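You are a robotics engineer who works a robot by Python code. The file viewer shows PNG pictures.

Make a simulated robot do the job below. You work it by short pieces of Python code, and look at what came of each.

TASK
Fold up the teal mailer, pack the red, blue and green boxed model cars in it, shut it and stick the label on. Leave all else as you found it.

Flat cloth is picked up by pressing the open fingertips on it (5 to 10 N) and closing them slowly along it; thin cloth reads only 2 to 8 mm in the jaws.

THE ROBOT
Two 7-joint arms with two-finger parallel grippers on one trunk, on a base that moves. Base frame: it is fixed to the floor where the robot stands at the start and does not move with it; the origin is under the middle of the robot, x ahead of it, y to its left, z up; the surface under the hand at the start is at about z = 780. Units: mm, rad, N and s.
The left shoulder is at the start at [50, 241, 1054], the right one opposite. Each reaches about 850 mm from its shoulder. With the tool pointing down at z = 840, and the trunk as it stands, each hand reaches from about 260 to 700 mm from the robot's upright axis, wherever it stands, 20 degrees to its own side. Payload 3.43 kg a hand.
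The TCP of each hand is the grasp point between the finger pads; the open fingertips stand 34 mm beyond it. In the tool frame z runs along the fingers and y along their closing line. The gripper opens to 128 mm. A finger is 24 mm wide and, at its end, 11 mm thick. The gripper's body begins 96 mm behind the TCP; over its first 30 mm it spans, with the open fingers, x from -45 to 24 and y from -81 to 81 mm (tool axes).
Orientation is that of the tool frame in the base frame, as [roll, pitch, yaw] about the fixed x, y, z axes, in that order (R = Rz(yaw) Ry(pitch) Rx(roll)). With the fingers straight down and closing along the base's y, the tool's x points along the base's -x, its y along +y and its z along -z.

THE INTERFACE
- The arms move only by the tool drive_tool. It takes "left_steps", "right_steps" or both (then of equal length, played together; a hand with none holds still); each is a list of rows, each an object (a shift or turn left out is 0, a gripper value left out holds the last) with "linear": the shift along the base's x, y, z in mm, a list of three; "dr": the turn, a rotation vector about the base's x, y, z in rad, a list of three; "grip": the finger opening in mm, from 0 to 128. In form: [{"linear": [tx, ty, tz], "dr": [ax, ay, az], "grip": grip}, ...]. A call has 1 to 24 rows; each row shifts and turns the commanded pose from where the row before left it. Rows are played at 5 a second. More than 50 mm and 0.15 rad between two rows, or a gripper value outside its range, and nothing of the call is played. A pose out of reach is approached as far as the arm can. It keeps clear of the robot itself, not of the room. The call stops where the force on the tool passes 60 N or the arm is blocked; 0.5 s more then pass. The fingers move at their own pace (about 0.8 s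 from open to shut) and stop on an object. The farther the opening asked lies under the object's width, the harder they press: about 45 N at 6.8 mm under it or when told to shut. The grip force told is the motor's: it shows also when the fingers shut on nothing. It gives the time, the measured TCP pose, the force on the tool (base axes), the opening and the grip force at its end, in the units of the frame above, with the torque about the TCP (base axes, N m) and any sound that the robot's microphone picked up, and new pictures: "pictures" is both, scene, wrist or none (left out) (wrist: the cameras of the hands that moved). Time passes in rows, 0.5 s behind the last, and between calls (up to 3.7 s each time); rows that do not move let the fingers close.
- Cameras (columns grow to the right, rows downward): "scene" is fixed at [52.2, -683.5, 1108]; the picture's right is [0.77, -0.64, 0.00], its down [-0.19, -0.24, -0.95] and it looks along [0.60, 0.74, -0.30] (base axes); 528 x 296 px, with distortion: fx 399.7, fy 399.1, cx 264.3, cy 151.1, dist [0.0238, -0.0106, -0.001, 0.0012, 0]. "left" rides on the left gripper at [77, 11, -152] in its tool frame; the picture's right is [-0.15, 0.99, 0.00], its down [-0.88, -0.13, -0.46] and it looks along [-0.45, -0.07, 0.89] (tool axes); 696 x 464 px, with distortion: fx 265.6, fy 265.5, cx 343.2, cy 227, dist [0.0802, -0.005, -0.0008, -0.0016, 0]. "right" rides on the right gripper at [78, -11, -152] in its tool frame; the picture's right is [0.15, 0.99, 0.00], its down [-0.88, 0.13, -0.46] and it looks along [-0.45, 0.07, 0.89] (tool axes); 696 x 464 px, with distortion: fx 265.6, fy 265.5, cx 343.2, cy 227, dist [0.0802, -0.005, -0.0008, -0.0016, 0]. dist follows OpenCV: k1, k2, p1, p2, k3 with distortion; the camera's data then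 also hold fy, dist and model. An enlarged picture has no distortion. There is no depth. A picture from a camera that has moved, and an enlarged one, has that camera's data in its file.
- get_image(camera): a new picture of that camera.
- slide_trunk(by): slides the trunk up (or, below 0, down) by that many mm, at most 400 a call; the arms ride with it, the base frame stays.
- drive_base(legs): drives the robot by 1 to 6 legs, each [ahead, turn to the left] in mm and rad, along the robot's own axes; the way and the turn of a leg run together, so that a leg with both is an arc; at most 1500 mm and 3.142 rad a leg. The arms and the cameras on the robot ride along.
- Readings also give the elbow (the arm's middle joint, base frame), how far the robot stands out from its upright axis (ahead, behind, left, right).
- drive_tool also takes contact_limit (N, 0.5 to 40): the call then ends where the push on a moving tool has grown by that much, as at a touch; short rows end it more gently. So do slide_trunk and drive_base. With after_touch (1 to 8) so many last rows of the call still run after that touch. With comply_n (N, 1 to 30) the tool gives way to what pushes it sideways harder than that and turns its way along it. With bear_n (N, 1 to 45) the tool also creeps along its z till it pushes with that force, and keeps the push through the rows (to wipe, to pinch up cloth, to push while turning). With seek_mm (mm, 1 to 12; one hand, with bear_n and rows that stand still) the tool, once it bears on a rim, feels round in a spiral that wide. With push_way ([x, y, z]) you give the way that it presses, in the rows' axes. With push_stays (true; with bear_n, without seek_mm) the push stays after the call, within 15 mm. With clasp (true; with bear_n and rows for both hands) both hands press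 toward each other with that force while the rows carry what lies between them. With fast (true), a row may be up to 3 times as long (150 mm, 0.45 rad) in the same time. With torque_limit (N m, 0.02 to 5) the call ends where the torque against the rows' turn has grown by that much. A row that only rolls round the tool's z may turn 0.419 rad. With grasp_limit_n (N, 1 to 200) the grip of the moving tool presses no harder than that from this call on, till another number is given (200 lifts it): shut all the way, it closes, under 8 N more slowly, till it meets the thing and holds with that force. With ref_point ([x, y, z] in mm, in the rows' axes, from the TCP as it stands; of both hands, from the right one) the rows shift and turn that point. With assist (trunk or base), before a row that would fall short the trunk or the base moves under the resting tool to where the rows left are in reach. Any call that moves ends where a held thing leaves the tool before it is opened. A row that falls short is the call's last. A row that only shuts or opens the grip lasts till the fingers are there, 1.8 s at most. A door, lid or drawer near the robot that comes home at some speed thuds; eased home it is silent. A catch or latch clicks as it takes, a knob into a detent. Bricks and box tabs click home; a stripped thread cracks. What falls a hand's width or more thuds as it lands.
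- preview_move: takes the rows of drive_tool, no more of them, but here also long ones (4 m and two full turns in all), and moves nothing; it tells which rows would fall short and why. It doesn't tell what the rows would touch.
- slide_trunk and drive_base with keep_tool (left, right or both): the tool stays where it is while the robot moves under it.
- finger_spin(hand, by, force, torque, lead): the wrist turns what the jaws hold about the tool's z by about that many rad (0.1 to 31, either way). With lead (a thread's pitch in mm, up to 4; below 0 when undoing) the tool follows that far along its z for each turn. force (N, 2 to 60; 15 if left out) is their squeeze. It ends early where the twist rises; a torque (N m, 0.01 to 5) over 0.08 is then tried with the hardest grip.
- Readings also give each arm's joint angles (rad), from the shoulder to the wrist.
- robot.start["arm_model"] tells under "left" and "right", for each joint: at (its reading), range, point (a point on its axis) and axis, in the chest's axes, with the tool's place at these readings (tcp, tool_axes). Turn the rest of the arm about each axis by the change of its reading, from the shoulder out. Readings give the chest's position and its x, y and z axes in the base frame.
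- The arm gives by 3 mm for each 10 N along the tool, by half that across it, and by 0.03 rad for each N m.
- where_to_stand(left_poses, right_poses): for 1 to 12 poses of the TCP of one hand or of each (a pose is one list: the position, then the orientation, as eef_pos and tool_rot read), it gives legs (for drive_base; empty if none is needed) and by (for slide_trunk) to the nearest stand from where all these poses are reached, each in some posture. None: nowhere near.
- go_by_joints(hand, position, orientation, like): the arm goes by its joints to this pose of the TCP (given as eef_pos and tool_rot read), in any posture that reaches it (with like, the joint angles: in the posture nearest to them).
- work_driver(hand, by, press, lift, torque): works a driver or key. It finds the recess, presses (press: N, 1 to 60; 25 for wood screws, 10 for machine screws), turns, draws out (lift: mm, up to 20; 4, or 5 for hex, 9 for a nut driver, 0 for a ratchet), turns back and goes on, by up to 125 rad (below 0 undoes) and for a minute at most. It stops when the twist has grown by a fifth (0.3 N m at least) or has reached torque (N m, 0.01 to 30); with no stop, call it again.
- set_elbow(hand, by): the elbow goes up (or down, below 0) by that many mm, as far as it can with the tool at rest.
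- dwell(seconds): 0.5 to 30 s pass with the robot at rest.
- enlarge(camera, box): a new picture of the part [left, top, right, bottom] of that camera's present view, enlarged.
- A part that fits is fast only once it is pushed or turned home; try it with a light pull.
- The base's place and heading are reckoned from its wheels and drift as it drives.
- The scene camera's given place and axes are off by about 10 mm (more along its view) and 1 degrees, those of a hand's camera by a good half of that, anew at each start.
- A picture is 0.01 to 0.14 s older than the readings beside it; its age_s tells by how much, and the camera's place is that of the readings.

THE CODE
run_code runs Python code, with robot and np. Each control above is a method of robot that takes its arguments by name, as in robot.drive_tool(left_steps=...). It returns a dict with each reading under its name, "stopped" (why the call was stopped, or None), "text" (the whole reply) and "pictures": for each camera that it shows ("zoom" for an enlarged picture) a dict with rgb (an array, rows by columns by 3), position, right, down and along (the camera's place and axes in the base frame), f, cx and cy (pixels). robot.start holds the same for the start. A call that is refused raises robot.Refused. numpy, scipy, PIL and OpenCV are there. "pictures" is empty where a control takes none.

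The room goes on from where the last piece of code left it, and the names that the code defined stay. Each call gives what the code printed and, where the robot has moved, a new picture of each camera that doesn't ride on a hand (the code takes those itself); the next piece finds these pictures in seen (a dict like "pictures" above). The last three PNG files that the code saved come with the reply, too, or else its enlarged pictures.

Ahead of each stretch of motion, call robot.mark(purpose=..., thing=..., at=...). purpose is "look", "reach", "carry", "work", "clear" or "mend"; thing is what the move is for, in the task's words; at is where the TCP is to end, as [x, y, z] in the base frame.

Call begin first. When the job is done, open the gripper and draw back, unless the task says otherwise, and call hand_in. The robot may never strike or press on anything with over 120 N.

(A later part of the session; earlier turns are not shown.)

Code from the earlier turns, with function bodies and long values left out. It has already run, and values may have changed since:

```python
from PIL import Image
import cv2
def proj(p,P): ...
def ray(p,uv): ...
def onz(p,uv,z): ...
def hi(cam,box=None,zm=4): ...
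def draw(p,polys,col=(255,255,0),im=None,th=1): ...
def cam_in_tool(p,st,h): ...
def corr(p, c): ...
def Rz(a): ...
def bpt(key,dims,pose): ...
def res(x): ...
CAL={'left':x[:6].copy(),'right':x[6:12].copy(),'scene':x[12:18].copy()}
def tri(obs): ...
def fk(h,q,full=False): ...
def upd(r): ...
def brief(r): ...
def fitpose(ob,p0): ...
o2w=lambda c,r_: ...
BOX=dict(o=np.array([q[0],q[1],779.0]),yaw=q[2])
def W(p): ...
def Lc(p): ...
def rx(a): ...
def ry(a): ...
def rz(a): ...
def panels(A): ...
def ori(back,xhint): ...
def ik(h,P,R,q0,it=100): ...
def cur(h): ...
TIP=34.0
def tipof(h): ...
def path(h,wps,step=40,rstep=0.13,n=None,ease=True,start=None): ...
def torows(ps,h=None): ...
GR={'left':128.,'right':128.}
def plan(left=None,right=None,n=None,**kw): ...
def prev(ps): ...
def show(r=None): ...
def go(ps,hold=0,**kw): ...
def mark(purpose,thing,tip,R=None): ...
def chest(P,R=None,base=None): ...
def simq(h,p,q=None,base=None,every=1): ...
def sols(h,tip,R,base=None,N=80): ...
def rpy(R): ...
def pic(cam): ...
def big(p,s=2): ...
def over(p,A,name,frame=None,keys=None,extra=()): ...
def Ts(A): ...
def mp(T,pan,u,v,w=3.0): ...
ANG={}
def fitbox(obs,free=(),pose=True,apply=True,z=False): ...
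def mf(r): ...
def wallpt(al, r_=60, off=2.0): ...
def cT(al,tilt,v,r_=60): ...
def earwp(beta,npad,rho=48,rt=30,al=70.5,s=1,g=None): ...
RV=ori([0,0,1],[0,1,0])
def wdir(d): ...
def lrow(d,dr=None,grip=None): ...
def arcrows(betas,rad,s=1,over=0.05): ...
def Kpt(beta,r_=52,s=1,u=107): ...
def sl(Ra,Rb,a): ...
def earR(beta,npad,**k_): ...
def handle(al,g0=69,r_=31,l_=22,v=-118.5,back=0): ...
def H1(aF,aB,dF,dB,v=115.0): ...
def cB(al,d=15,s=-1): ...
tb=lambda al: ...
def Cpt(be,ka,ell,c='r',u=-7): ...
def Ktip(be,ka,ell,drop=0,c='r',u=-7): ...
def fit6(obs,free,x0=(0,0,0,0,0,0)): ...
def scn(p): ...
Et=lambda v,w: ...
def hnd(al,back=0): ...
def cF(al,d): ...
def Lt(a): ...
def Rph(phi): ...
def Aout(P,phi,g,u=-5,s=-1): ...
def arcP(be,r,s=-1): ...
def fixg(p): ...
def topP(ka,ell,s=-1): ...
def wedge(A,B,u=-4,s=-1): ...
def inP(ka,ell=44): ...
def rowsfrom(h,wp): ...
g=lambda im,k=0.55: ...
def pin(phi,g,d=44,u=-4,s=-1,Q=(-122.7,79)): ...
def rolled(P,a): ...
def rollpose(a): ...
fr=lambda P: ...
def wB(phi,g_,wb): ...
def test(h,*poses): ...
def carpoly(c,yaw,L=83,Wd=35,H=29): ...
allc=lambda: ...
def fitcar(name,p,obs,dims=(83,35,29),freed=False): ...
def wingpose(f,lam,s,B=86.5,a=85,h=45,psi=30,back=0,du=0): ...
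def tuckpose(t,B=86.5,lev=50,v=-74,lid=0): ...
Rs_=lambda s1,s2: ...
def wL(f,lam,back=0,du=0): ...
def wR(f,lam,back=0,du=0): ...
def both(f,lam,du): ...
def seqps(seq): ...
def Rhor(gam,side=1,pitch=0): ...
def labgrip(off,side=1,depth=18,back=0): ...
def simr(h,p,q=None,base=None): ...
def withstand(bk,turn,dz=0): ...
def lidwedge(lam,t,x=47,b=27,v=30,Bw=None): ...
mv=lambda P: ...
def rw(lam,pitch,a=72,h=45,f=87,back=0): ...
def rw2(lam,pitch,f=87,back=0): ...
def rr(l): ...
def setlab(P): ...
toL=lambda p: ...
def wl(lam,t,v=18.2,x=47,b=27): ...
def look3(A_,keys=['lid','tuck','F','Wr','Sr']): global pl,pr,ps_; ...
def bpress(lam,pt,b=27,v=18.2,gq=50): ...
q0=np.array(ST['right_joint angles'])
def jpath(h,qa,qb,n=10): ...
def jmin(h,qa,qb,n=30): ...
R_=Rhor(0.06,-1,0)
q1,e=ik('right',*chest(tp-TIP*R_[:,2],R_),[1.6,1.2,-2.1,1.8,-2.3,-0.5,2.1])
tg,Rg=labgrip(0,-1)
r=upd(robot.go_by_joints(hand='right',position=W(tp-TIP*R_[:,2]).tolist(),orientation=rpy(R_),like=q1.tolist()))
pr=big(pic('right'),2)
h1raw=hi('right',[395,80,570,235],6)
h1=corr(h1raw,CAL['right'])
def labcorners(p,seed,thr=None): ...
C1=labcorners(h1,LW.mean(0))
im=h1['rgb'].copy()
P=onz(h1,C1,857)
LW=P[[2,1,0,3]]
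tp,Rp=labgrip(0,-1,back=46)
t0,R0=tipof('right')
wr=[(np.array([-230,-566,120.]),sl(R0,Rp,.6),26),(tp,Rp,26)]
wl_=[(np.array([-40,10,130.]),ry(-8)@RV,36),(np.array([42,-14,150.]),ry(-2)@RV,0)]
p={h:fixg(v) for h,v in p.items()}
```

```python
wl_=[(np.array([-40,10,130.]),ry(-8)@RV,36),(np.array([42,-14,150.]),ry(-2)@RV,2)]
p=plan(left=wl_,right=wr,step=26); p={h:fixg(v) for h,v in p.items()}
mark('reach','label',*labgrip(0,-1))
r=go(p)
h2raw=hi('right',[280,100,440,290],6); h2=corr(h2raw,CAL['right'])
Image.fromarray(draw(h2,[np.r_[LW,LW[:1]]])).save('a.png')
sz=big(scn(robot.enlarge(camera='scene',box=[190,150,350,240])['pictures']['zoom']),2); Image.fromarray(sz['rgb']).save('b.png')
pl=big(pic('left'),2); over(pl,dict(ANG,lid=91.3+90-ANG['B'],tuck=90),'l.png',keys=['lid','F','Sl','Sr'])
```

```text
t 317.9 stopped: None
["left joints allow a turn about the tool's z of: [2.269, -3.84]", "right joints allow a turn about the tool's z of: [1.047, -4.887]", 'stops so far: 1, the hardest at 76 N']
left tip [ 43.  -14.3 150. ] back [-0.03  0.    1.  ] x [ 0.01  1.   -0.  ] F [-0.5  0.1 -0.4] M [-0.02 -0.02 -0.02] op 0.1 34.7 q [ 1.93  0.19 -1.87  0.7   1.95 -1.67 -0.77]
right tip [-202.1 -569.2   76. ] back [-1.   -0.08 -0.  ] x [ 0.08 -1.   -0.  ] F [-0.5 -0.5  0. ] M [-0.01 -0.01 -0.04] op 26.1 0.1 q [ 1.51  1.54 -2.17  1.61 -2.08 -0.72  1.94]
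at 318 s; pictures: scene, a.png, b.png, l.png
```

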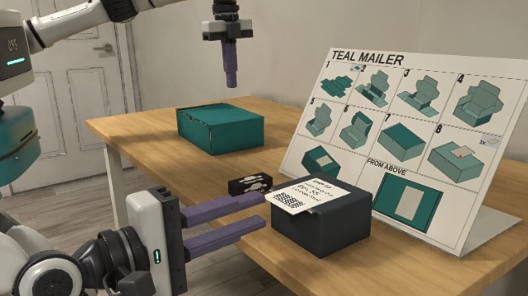

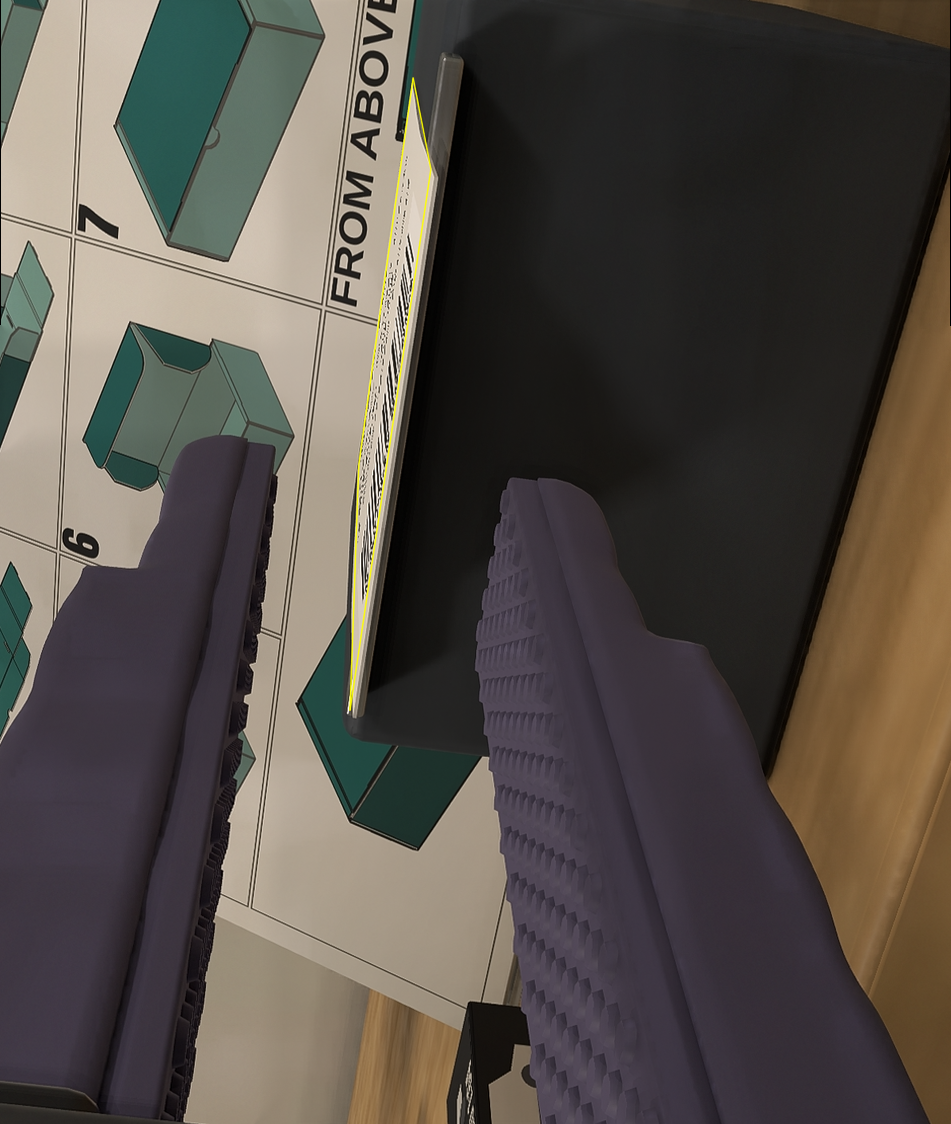

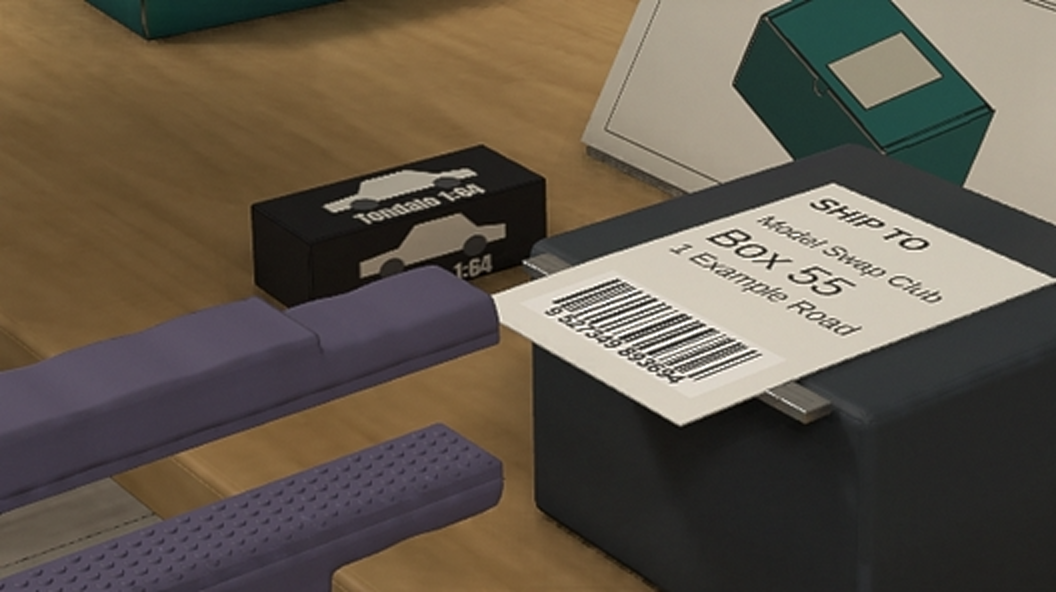

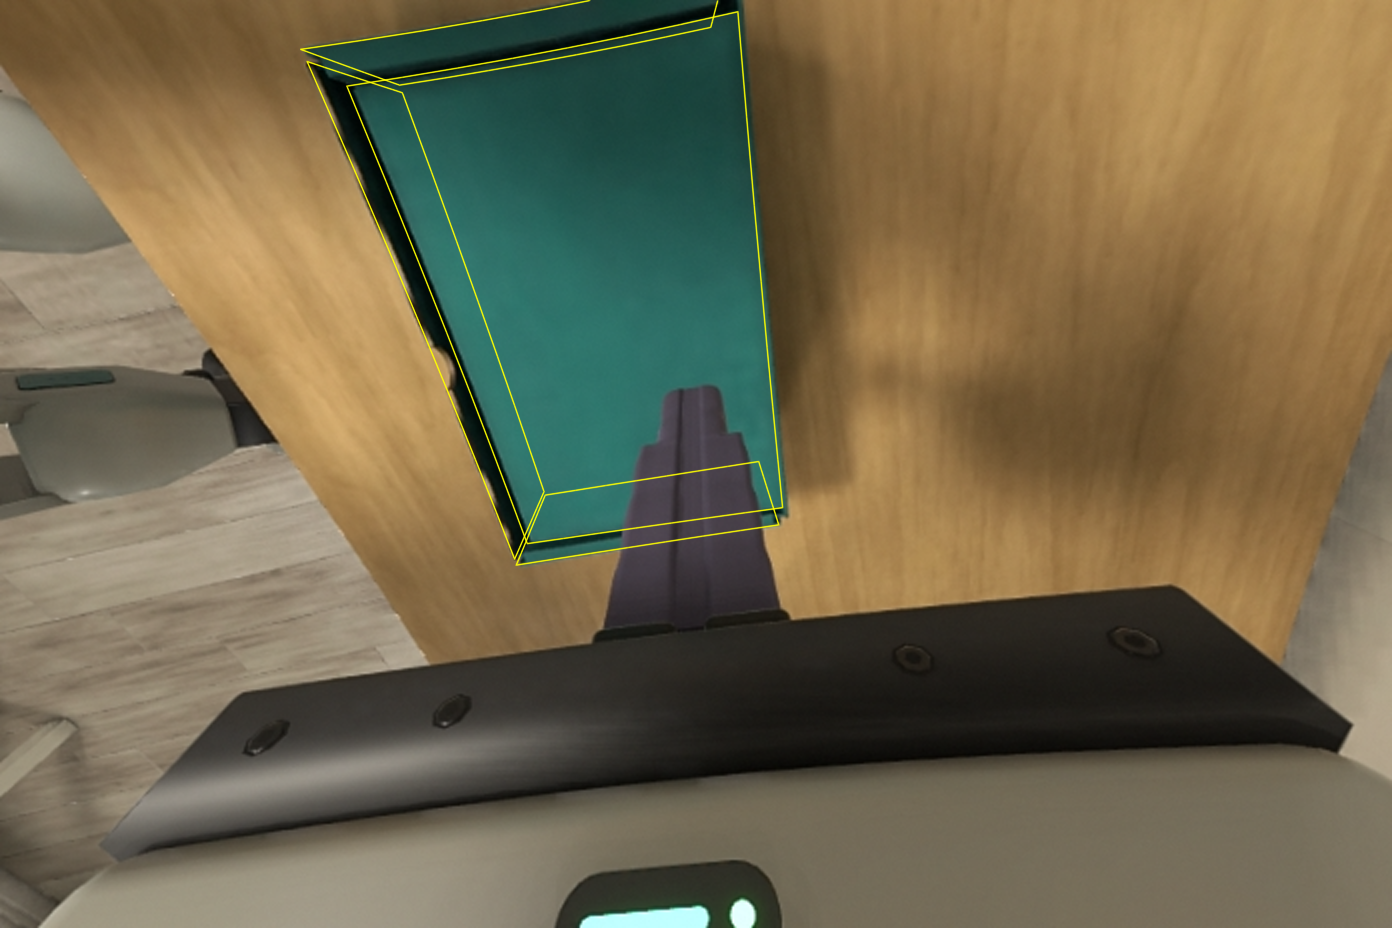

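```python
Pt,Rt=cur('right')
for nm,pp in(('cal',h2),('raw',h2raw)):
    print(nm,proj(pp,W([Pt+Rt@np.array([12,y,34]) for y in(-13,0,13)])).round(0).tolist())
print('bar',Lc(onz(h1,np.array([[472,179],[279,755]],float),856.3)).round(1))
print('bar tri',Lc(tri([(h1,[472,179]),(h2,[444,56])])).round(1))
for nm,a,b in(('cal',h1,h2),('raw',h1raw,h2raw)):
    print(nm,[Lc(tri([(a,C1[i]),(b,uv)])).round(1) for i,uv in((0,[413,78]),(1,[433,172]),(2,[350,714]))])
print(Lc(LW).round(1),tipof('right')[0])
```

```text
cal [[299.0, 438.0], [409.0, 453.0], [517.0, 468.0]]
raw [[284.0, 525.0], [389.0, 540.0], [493.0, 554.0]]
bar [[-146.1 -617.1   76.3]
 [-154.2 -517.7   76.3]]
bar tri [-146.1 -616.8   76.2]
cal [array([ -55.9, -598.4,   76.9]), array([-171.3, -607. ,   76.6]), array([-177.8, -530.8,   76.9])]
raw [array([ -57.4, -613.2,   77.3]), array([-173. , -620. ,   76.4]), array([-178.8, -543.9,   76.4])]
[[-177.6 -531.    77. ]
 [-171.9 -607.3   77. ]
 [ -56.1 -598.5   77. ]
 [ -62.4 -522.5   77. ]] [-202.119 -569.232   75.963]
at 318 s; pictures: none, as the robot has not moved
```

```python
tg,Rg=labgrip(0,-1,depth=18); tg[2]=75.2
mark('reach','label',tg,Rg)
t0,R0=tipof('right')
p=plan(right=[(t0*0.45+tg*0.55,Rg,26),(tg,Rg,18)],step=14); p['right']=[(a[0],a[1],26 if i<2 else 16) for i,a in enumerate(p['right'])]
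r=go(p,contact_limit=6)
if not r.get('stopped'):
    r=upd(robot.drive_tool(right_steps=[{'grip':0}],grasp_limit_n=30)); GR['right']=0; show(r)
h3=corr(hi('right',[280,100,440,290],6),CAL['right'])
Image.fromarray(draw(h3,[np.r_[LW,LW[:1]]])).save('a.png')
sz=big(scn(robot.enlarge(camera='scene',box=[220,150,380,240])['pictures']['zoom']),2); Image.fromarray(sz['rgb']).save('b.png')
```

```text
t 320.2 stopped: None
["right joints allow a turn about the tool's z of: [1.047, -4.887]", 'stops so far: 1, the hardest at 76 N']
left tip [ 43.5 -14.1 150. ] back [-0.04 -0.    1.  ] x [0. 1. 0.] F [-0.3 -0.7  0.8] M [-0.02 -0.   -0.02] op 0.1 34.8 q [ 1.93  0.19 -1.87  0.71  1.94 -1.67 -0.76]
right tip [-156.4 -570.4   75.3] back [-1.   -0.08  0.01] x [ 0.08 -1.    0.  ] F [-0.1 -0.7 -0.1] M [-0.03 -0.01  0.01] op 16.2 0.1 q [ 1.5   1.41 -2.14  1.54 -2.   -0.68  1.92]
t 325.3 stopped: None
["right joints allow a turn about the tool's z of: [1.047, -4.887]", 'stops so far: 1, the hardest at 76 N']
left tip [ 43.3 -13.9 150.1] back [-0.04 -0.    1.  ] x [0. 1. 0.] F [-0.1  0.2  0.7] M [0.   0.   0.02] op 0.1 35.0 q [ 1.93  0.19 -1.87  0.71  1.94 -1.67 -0.76]
right tip [-157.  -570.    74.9] back [-1.   -0.08 -0.  ] x [ 0.08 -1.   -0.  ] F [ 0.7 -0.4  3.1] M [-0.03 -0.13  0.  ] op 0.4 13.4 q [ 1.49  1.4  -2.14  1.53 -1.99 -0.69  1.91]
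at 325 s; pictures: scene, a.png, b.png
```

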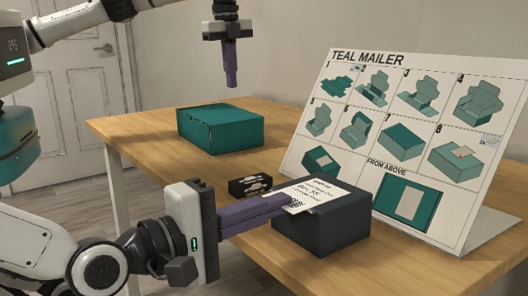

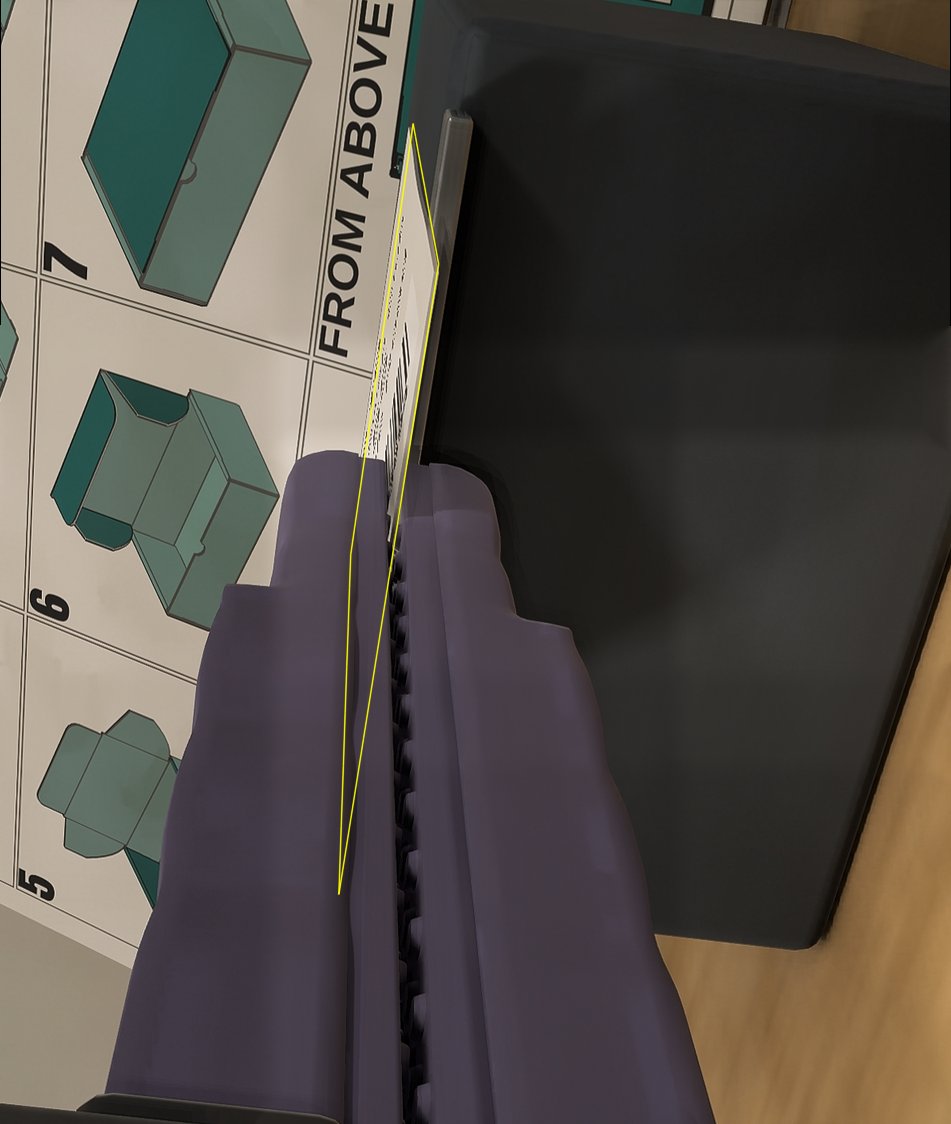

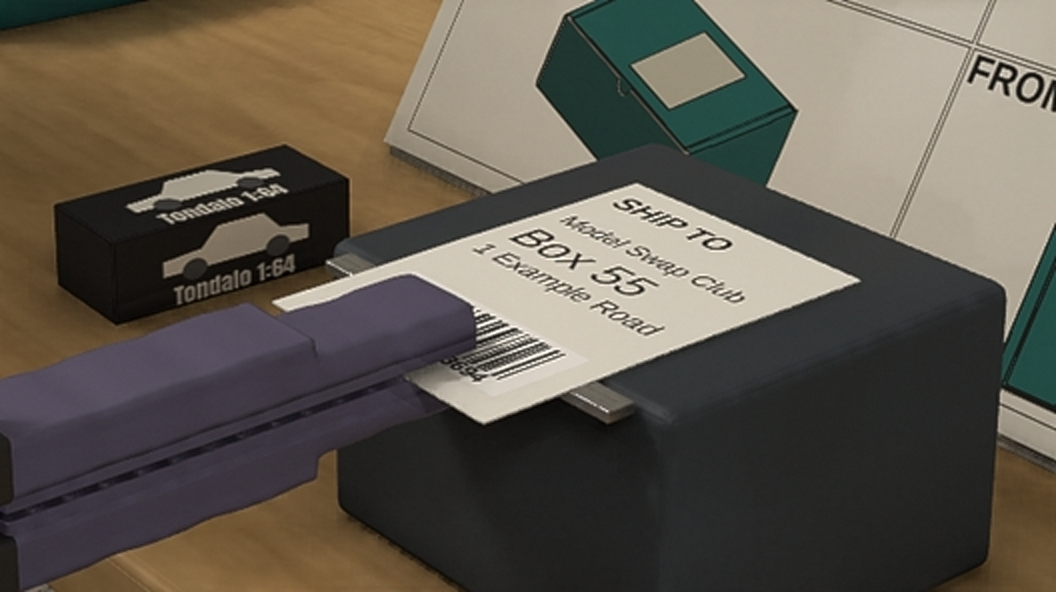

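```python
t0,R0=tipof('right'); bk=-R0[:,2]
mark('carry','label',t0+bk*18+[0,0,22],R0)
rows=[lrow(bk*a+np.array([0,0,b])) for a,b in((1,2),(2,3),(3,4),(4,4.5),(4,4.5),(4,4))]
r=upd(robot.drive_tool(right_steps=rows,contact_limit=14)); show(r)
h3=corr(hi('right',[280,100,440,290],6),CAL['right'])
Image.fromarray(draw(h3,[np.r_[LW,LW[:1]]])).save('a.png')
sz=big(scn(robot.enlarge(camera='scene',box=[220,150,380,240])['pictures']['zoom']),2); Image.fromarray(sz['rgb']).save('b.png')
```

```text
t 327.1 stopped: None
["right joints allow a turn about the tool's z of: [1.047, -4.887]", 'stops so far: 1, the hardest at 76 N']
left tip [ 43.5 -14.1 150. ] back [-0.04 -0.    1.  ] x [0. 1. 0.] F [-0.7  0.2  0. ] M [ 0.   -0.01  0.01] op 0.1 34.4 q [ 1.93  0.19 -1.87  0.71  1.94 -1.67 -0.76]
right tip [-175.8 -570.7   96.7] back [-1.   -0.07  0.  ] x [ 0.07 -1.   -0.  ] F [-0.3  0.4 -1. ] M [-0.    0.01  0.01] op 0.4 13.6 q [ 1.55  1.5  -2.12  1.61 -2.1  -0.62  1.99]
at 327 s; pictures: scene, a.png, b.png
```

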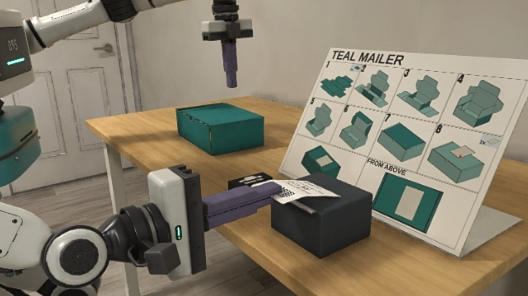

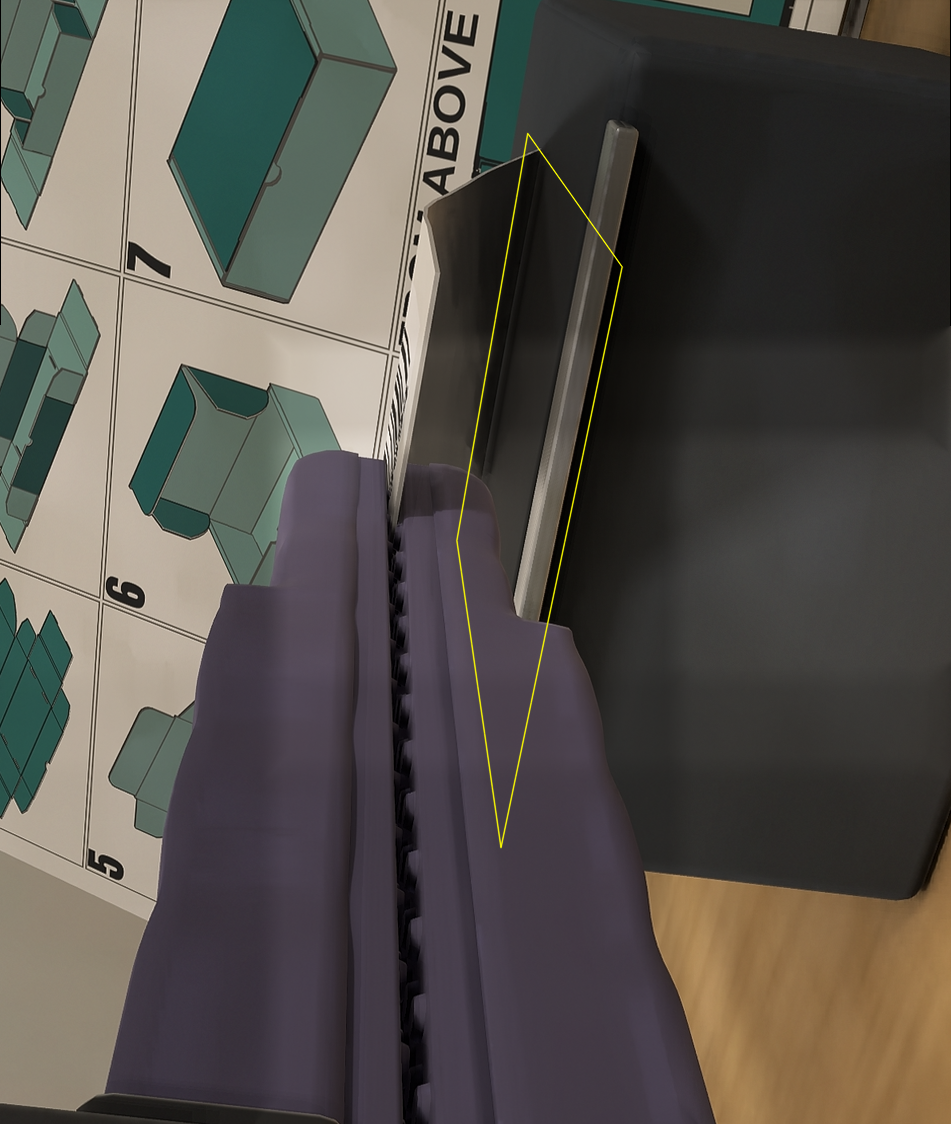

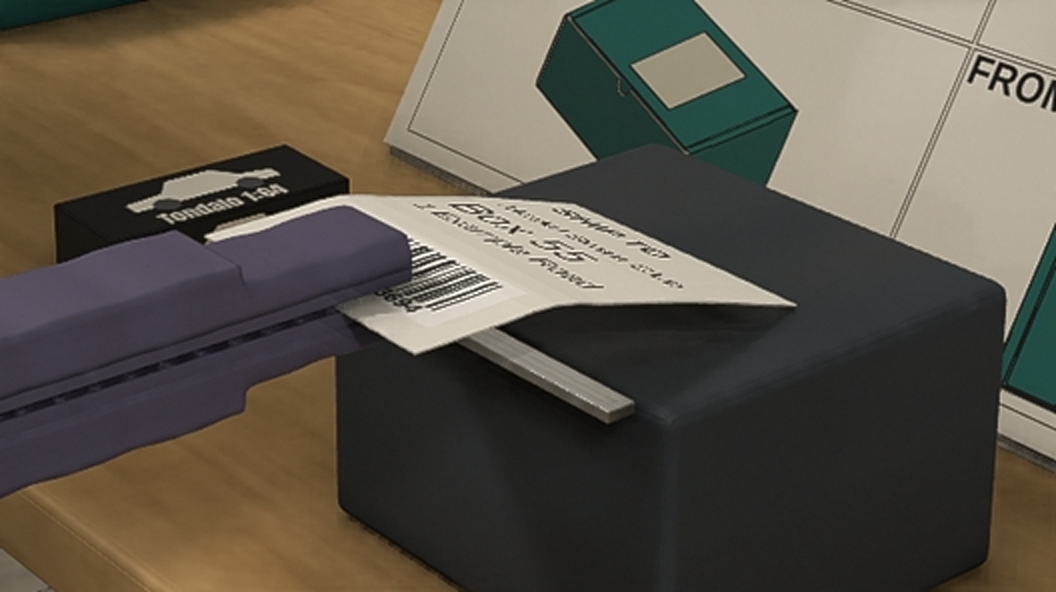

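```python
t0,R0=tipof('right')
wr=[(np.array([-180,-555,135.]),R0),(np.array([-170,-440,155.]),Rhor(0.04,-1)),(np.array([-140,-250,155.]),Rhor(0.0,-1)),(np.array([-95,-90,150.]),Rhor(0,-1))]
p=plan(right=wr+[(np.array([-50,-20,125.]),Rhor(0,-1)),(np.array([-38,-20,98.]),Rhor(0,-1))],step=35); prev(p); simq('right',p['right'],every=2)
```

```text
{'right': 21} every row is in reach
0 [ 1.54  1.51 -2.12  1.61 -2.1  -0.63  1.98] 0.0 [  86. -549.  -11.]
2 [ 1.62  1.61 -2.05  1.77 -2.16 -0.47  2.02] 0.0 [  56. -552.   -9.]
4 [ 1.68  1.64 -2.08  2.   -1.68 -0.36  1.5 ] 0.0 [  47. -552.  -10.]
6 [ 1.67  1.58 -2.11  2.21 -1.07 -0.47  0.86] 0.0 [  66. -551.   -9.]
8 [ 1.65  1.43 -2.14  2.34 -0.79 -0.71  0.56] 0.0 [ 111. -546.   -6.]
10 [ 1.61  1.2  -2.14  2.43 -0.64 -1.01  0.42] 0.0 [ 179. -524.   -6.]
12 [ 1.55  0.92 -2.09  2.44 -0.52 -1.29  0.34] 0.0 [ 252. -477.  -13.]
14 [ 1.5   0.65 -2.01  2.39 -0.43 -1.49  0.28] 0.0 [ 307. -413.  -28.]
16 [ 1.45  0.4  -1.94  2.27 -0.35 -1.61  0.24] 0.0 [ 340. -345.  -43.]
18 [ 1.4   0.18 -1.88  2.07 -0.3  -1.63  0.21] 0.0 [ 353. -278.  -57.]
20 [ 1.35  0.06 -1.9   1.86 -0.32 -1.56  0.25] 0.0 [ 352. -239.  -74.]
21 [ 1.32  0.04 -1.92  1.8  -0.35 -1.53  0.28] 0.0 [ 349. -236.  -83.]
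at 327 s; pictures: scene
```

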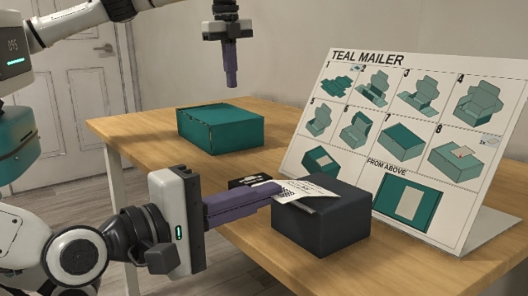

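```python
wr=[(np.array([-176,-558,135.]),R0),(np.array([-158,-440,158.]),Rhor(0.04,-1)),(np.array([-125,-250,160.]),Rhor(0.0,-1)),(np.array([-112,-175,160.]),Rhor(0,-1))]
p=plan(right=wr,step=33); prev(p)
mark('carry','label',[-38,-20,98],Rhor(0,-1))
r=go(p)
h4=corr(hi('right',[280,100,460,290],6),CAL['right']); Image.fromarray(g(h4['rgb'],.8)).save('a.png')
sz=big(scn(robot.enlarge(camera='scene',box=[130,70,290,160])['pictures']['zoom']),2); Image.fromarray(sz['rgb']).save('b.png')
pl=big(pic('left'),2); over(pl,dict(ANG,lid=91.3+90-ANG['B'],tuck=90),'l.png',keys=['lid'])
```

```text
{'right': 15} every row is in reach
t 330.6 stopped: None
["right joints allow a turn about the tool's z of: [4.363, -3.84]", 'stops so far: 1, the hardest at 76 N']
left tip [ 43.4 -14.1 150. ] back [-0.04 -0.    1.  ] x [0. 1. 0.] F [-0.8 -0.7  0.7] M [ 0.03 -0.02  0.02] op 0.1 34.8 q [ 1.93  0.19 -1.87  0.71  1.94 -1.67 -0.76]
right tip [-112.7 -174.6  159.5] back [-1.  0.  0.] x [-0. -1. -0.] F [ 0.6  0.1 -0.3] M [ 0.01 -0.03  0.01] op 0.4 13.5 q [ 1.5   0.64 -1.98  2.35 -0.39 -1.46  0.27]
at 331 s; pictures: scene, a.png, b.png, l.png
```

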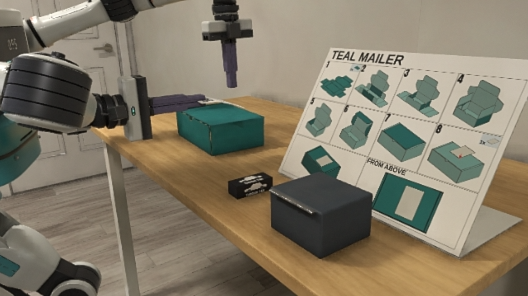

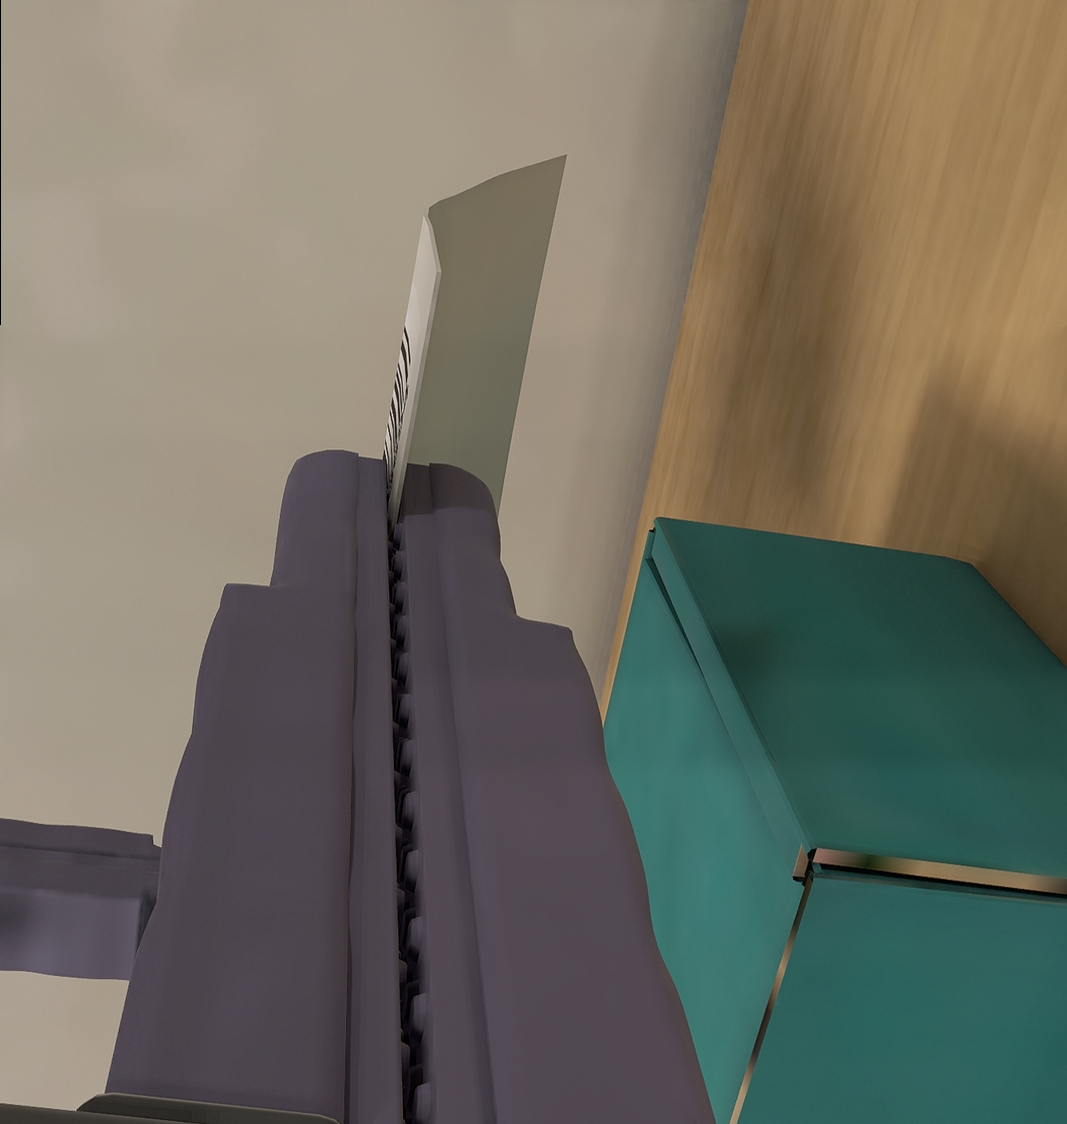

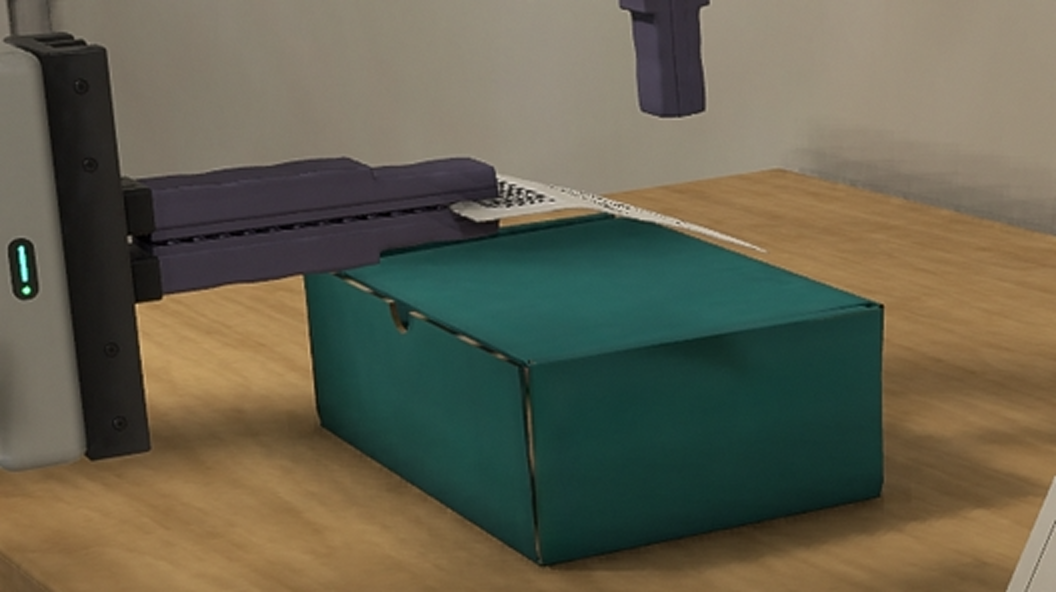

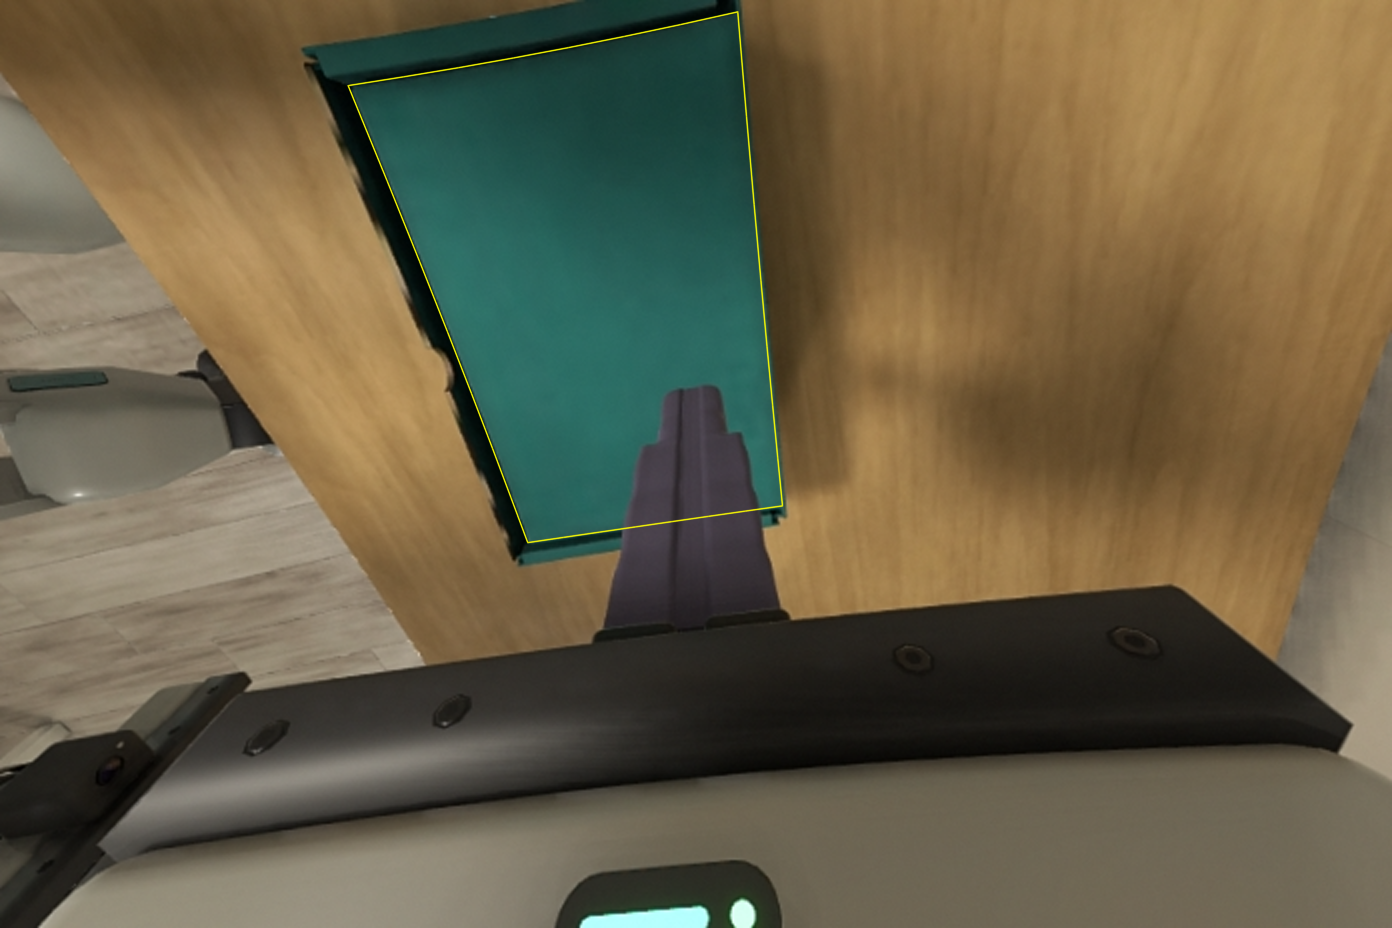

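```python
Rh=Rhor(0,-1)
p=plan(right=[(np.array([-72,-75,138.]),Rh),(np.array([-38,-20,121.]),Rh)],step=28); prev(p)
r=go(p)
hl=corr(hi('left',[140,0,420,300],4),CAL['left'])
tgt=np.array([[-56,-58,81],[60,-58,82],[60,18,82],[-56,18,81],[-56,-58,81]],float)
over(hl,dict(ANG,lid=91.3+90-ANG['B'],tuck=90),'l.png',keys=['lid'],extra=[tgt])
h4=corr(hi('right',[280,100,460,290],6),CAL['right']); Image.fromarray(g(h4['rgb'],.8)).save('a.png')
sz=big(scn(robot.enlarge(camera='scene',box=[160,75,280,143])['pictures']['zoom']),2); Image.fromarray(sz['rgb']).save('b.png')
```

```text
{'right': 8} every row is in reach
t 332.7 stopped: None
["right joints allow a turn about the tool's z of: [3.665, -1.92]", 'stops so far: 1, the hardest at 76 N']
left tip [ 43.4 -14.1 150.1] back [-0.04 -0.    1.  ] x [0. 1. 0.] F [ 0.3 -0.9  0.5] M [ 0.02  0.06 -0.03] op 0.1 34.6 q [ 1.93  0.19 -1.87  0.72  1.94 -1.67 -0.76]
right tip [-39.2 -19.7 121.7] back [-1.  0.  0.] x [-0. -1. -0.] F [-0.6  0.2 -1.4] M [ 0.   -0.02 -0.02] op 0.4 14.1 q [ 1.36  0.06 -1.88  1.84 -0.31 -1.54  0.25]
at 333 s; pictures: scene, l.png, a.png, b.png
```

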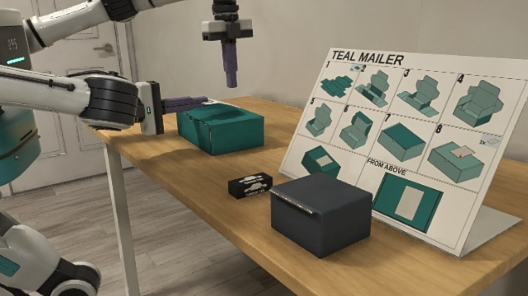

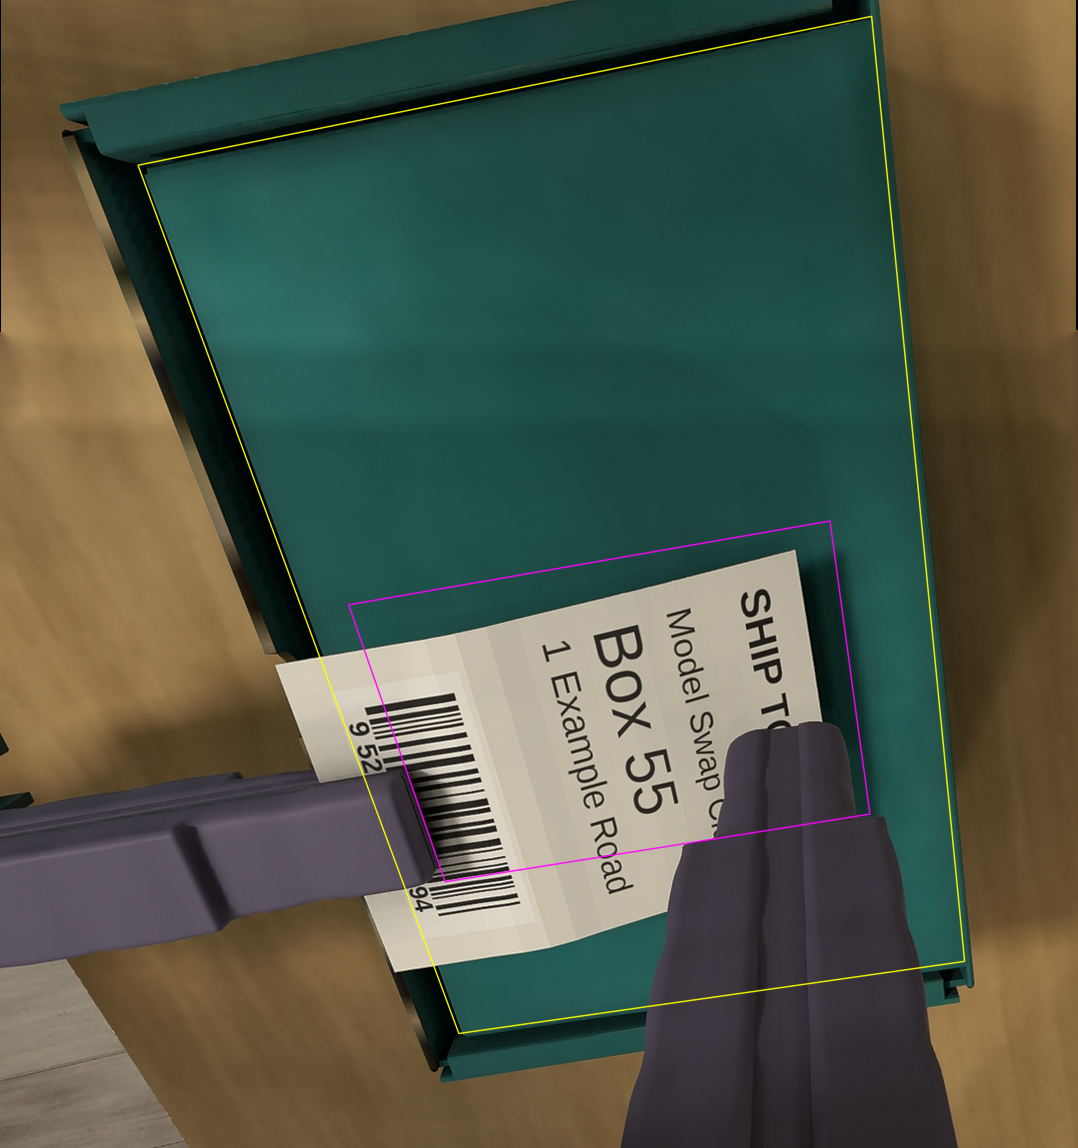

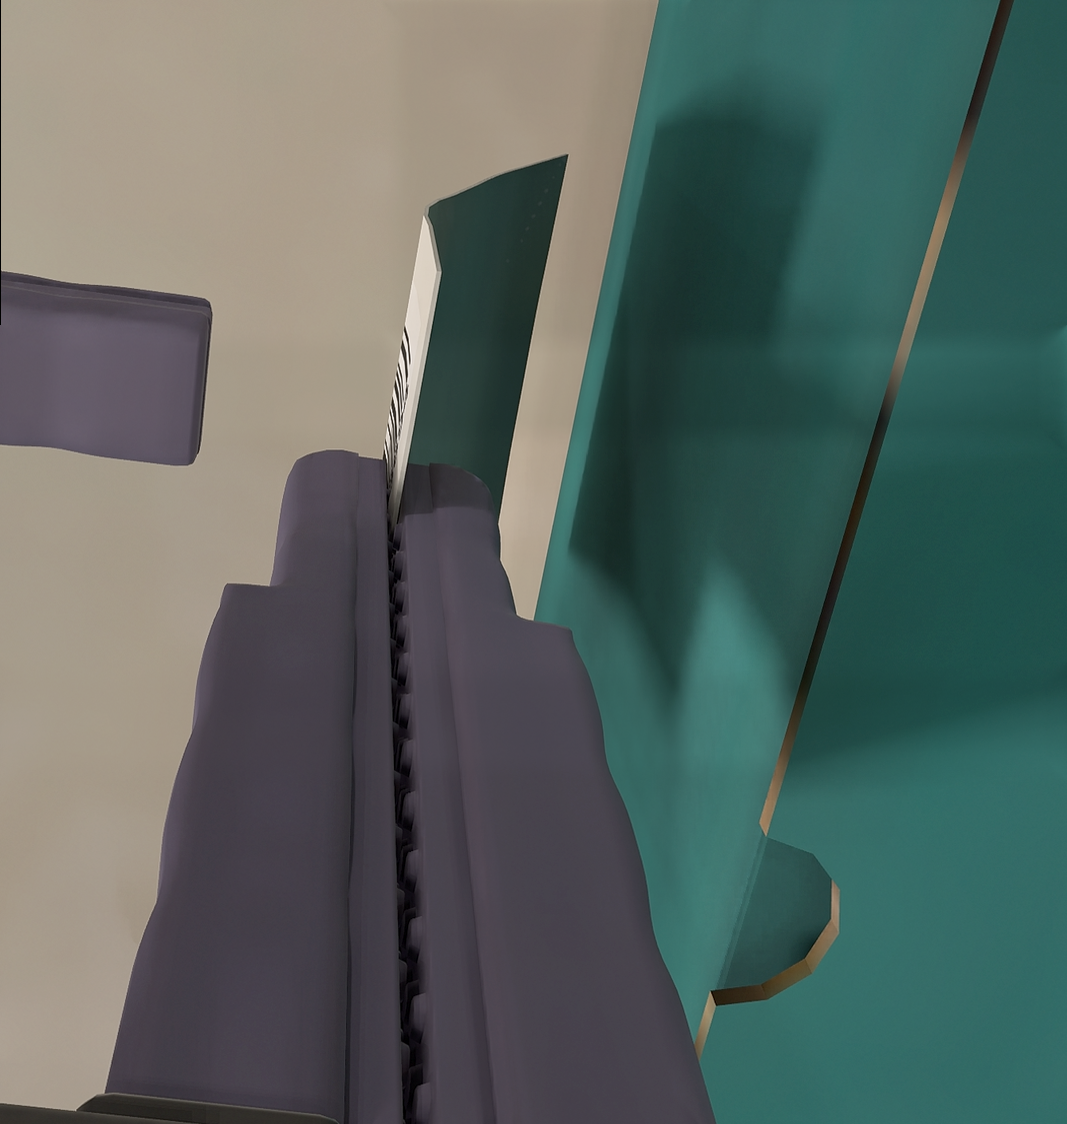

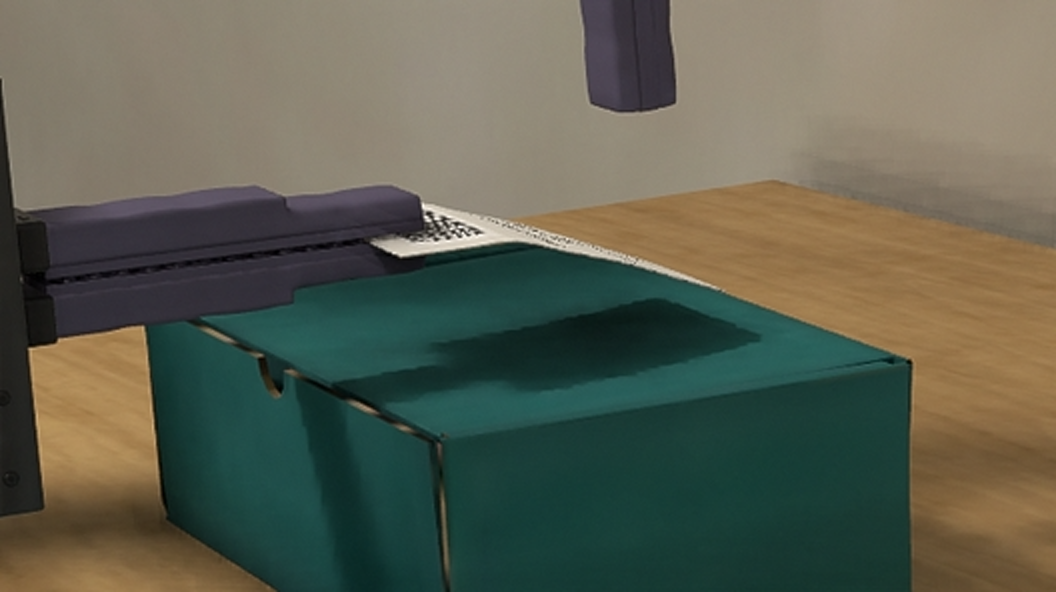

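```python
f_=lambda uv,w:Lc(onz(hl,np.array(uv,float),780+w)).round(1)
for w_ in (120,122,124): 
    a=f_([[276,665],[395,971],[457,633],[549,946]],w_); print(w_,a.tolist(),np.linalg.norm(a[0]-a[1]).round(1))
for w_ in (95,98,101): print(w_,f_([[796,550],[821,722]],w_).tolist())
print('box',f_([[63,132],[437,1072],[60,105],[442,1080],[958,1000],[970,987],[880,15]],81).tolist())
print('lid',f_([[146,175],[459,1033]],77.5).tolist())
Pt,Rt=cur('right')
# far right corner from right cam on plane x=+41 in tool
def ontool(p,uv,ax,val):
    o=Rt.T@(Lc(p['position'])-Pt); d=Rt.T@(Rz(-BOX['yaw'])@ray(p,[uv])[0]); return o+d*(val-o[ax])/d[ax]
print([ontool(h4,uv,0,37).round(1) for uv in([437,272],[427,210],[497,176],[568,155])])
```

```text
120 [[-59.2, 15.3, 120.0], [-59.3, -61.0, 120.0], [-20.7, 15.4, 120.0], [-21.5, -60.9, 120.0]] 76.3
122 [[-58.3, 15.7, 122.0], [-58.3, -59.9, 122.0], [-20.1, 15.8, 122.0], [-20.9, -59.7, 122.0]] 75.6
124 [[-57.3, 16.1, 124.0], [-57.4, -58.7, 124.0], [-19.5, 16.2, 124.0], [-20.3, -58.6, 124.0]] 74.8
95 [[51.0, 15.2, 95.0], [50.8, -25.8, 95.0]]
98 [[51.0, 15.8, 98.0], [50.7, -24.7, 98.0]]
101 [[50.9, 16.4, 101.0], [50.6, -23.6, 101.0]]
box [[-79.1, 116.6, 81.0], [-77.5, -119.5, 81.0], [-77.7, 120.9, 81.0], [-77.0, -122.7, 81.0], [78.3, -122.5, 81.0], [82.1, -118.6, 81.0], [82.9, 109.7, 81.0]]
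lid [[-67.8, 107.9, 77.5], [-68.5, -109.4, 77.5]]
[array([37. , -2.2, 12.4]), array([37. , -2.1, 47.4]), array([37. ,  8.8, 83.7]), array([ 37. ,  22.5, 118.4])]
at 333 s; pictures: none, as the robot has not moved
```

```python
Rp=Rhor(0.002,-1,0.17)
wr=[(np.array([-32,-18.5,108.]),Rhor(0.002,-1,0.01)),(np.array([-34.8,-18.5,97.]),Rp)]
wl_=[(np.array([42,-18,128.]),ry(-2)@RV),(np.array([42,-21,100.]),ry(-1.6)@RV)]
p=plan(left=wl_,right=wr,n=8); prev(p)
mark('carry','label',wr[-1][0],Rp)
r=go(p,contact_limit=6)
def looklab():
    global hl,h4,sz
    hl=corr(hi('left',[100,0,440,300],3),CAL['left'])
    over(hl,dict(ANG,lid=91.3+90-ANG['B'],tuck=90),'l.png',keys=['lid'],extra=[tgt])
    h4=corr(hi('right',[280,100,460,290],5),CAL['right']); Image.fromarray(g(h4['rgb'],.8)).save('a.png')
    sz=big(scn(robot.enlarge(camera='scene',box=[170,85,270,141])['pictures']['zoom']),2); Image.fromarray(g(sz['rgb'],.8)).save('b.png')
tgt=np.array([[-56,-59,78],[59,-59,81],[59,17,81],[-56,17,78],[-56,-59,78]],float)
looklab()
```

```text
{'left': 8, 'right': 8} every row is in reach
t 335.4 stopped: None
["left joints allow a turn about the tool's z of: [2.269, -3.84]", "right joints allow a turn about the tool's z of: [3.316, -2.094]", 'stops so far: 1, the hardest at 76 N']
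left tip [ 41.4 -23.5  99.4] back [-0.03  0.    1.  ] x [-0.  1. -0.] F [0.4 0.4 0.3] M [-0.05  0.04 -0.03] op 0.1 34.6 q [ 1.85  0.21 -1.86  0.78  1.91 -1.58 -0.71]
right tip [-34. -20.  97.] back [-0.99 -0.    0.17] x [ 0. -1. -0.] F [0.7 1.  0.4] M [0.01 0.01 0.  ] op 0.4 12.5 q [ 1.37  0.06 -1.83  1.84 -0.12 -1.47  0.18]
at 335 s; pictures: scene, l.png, a.png, b.png
```

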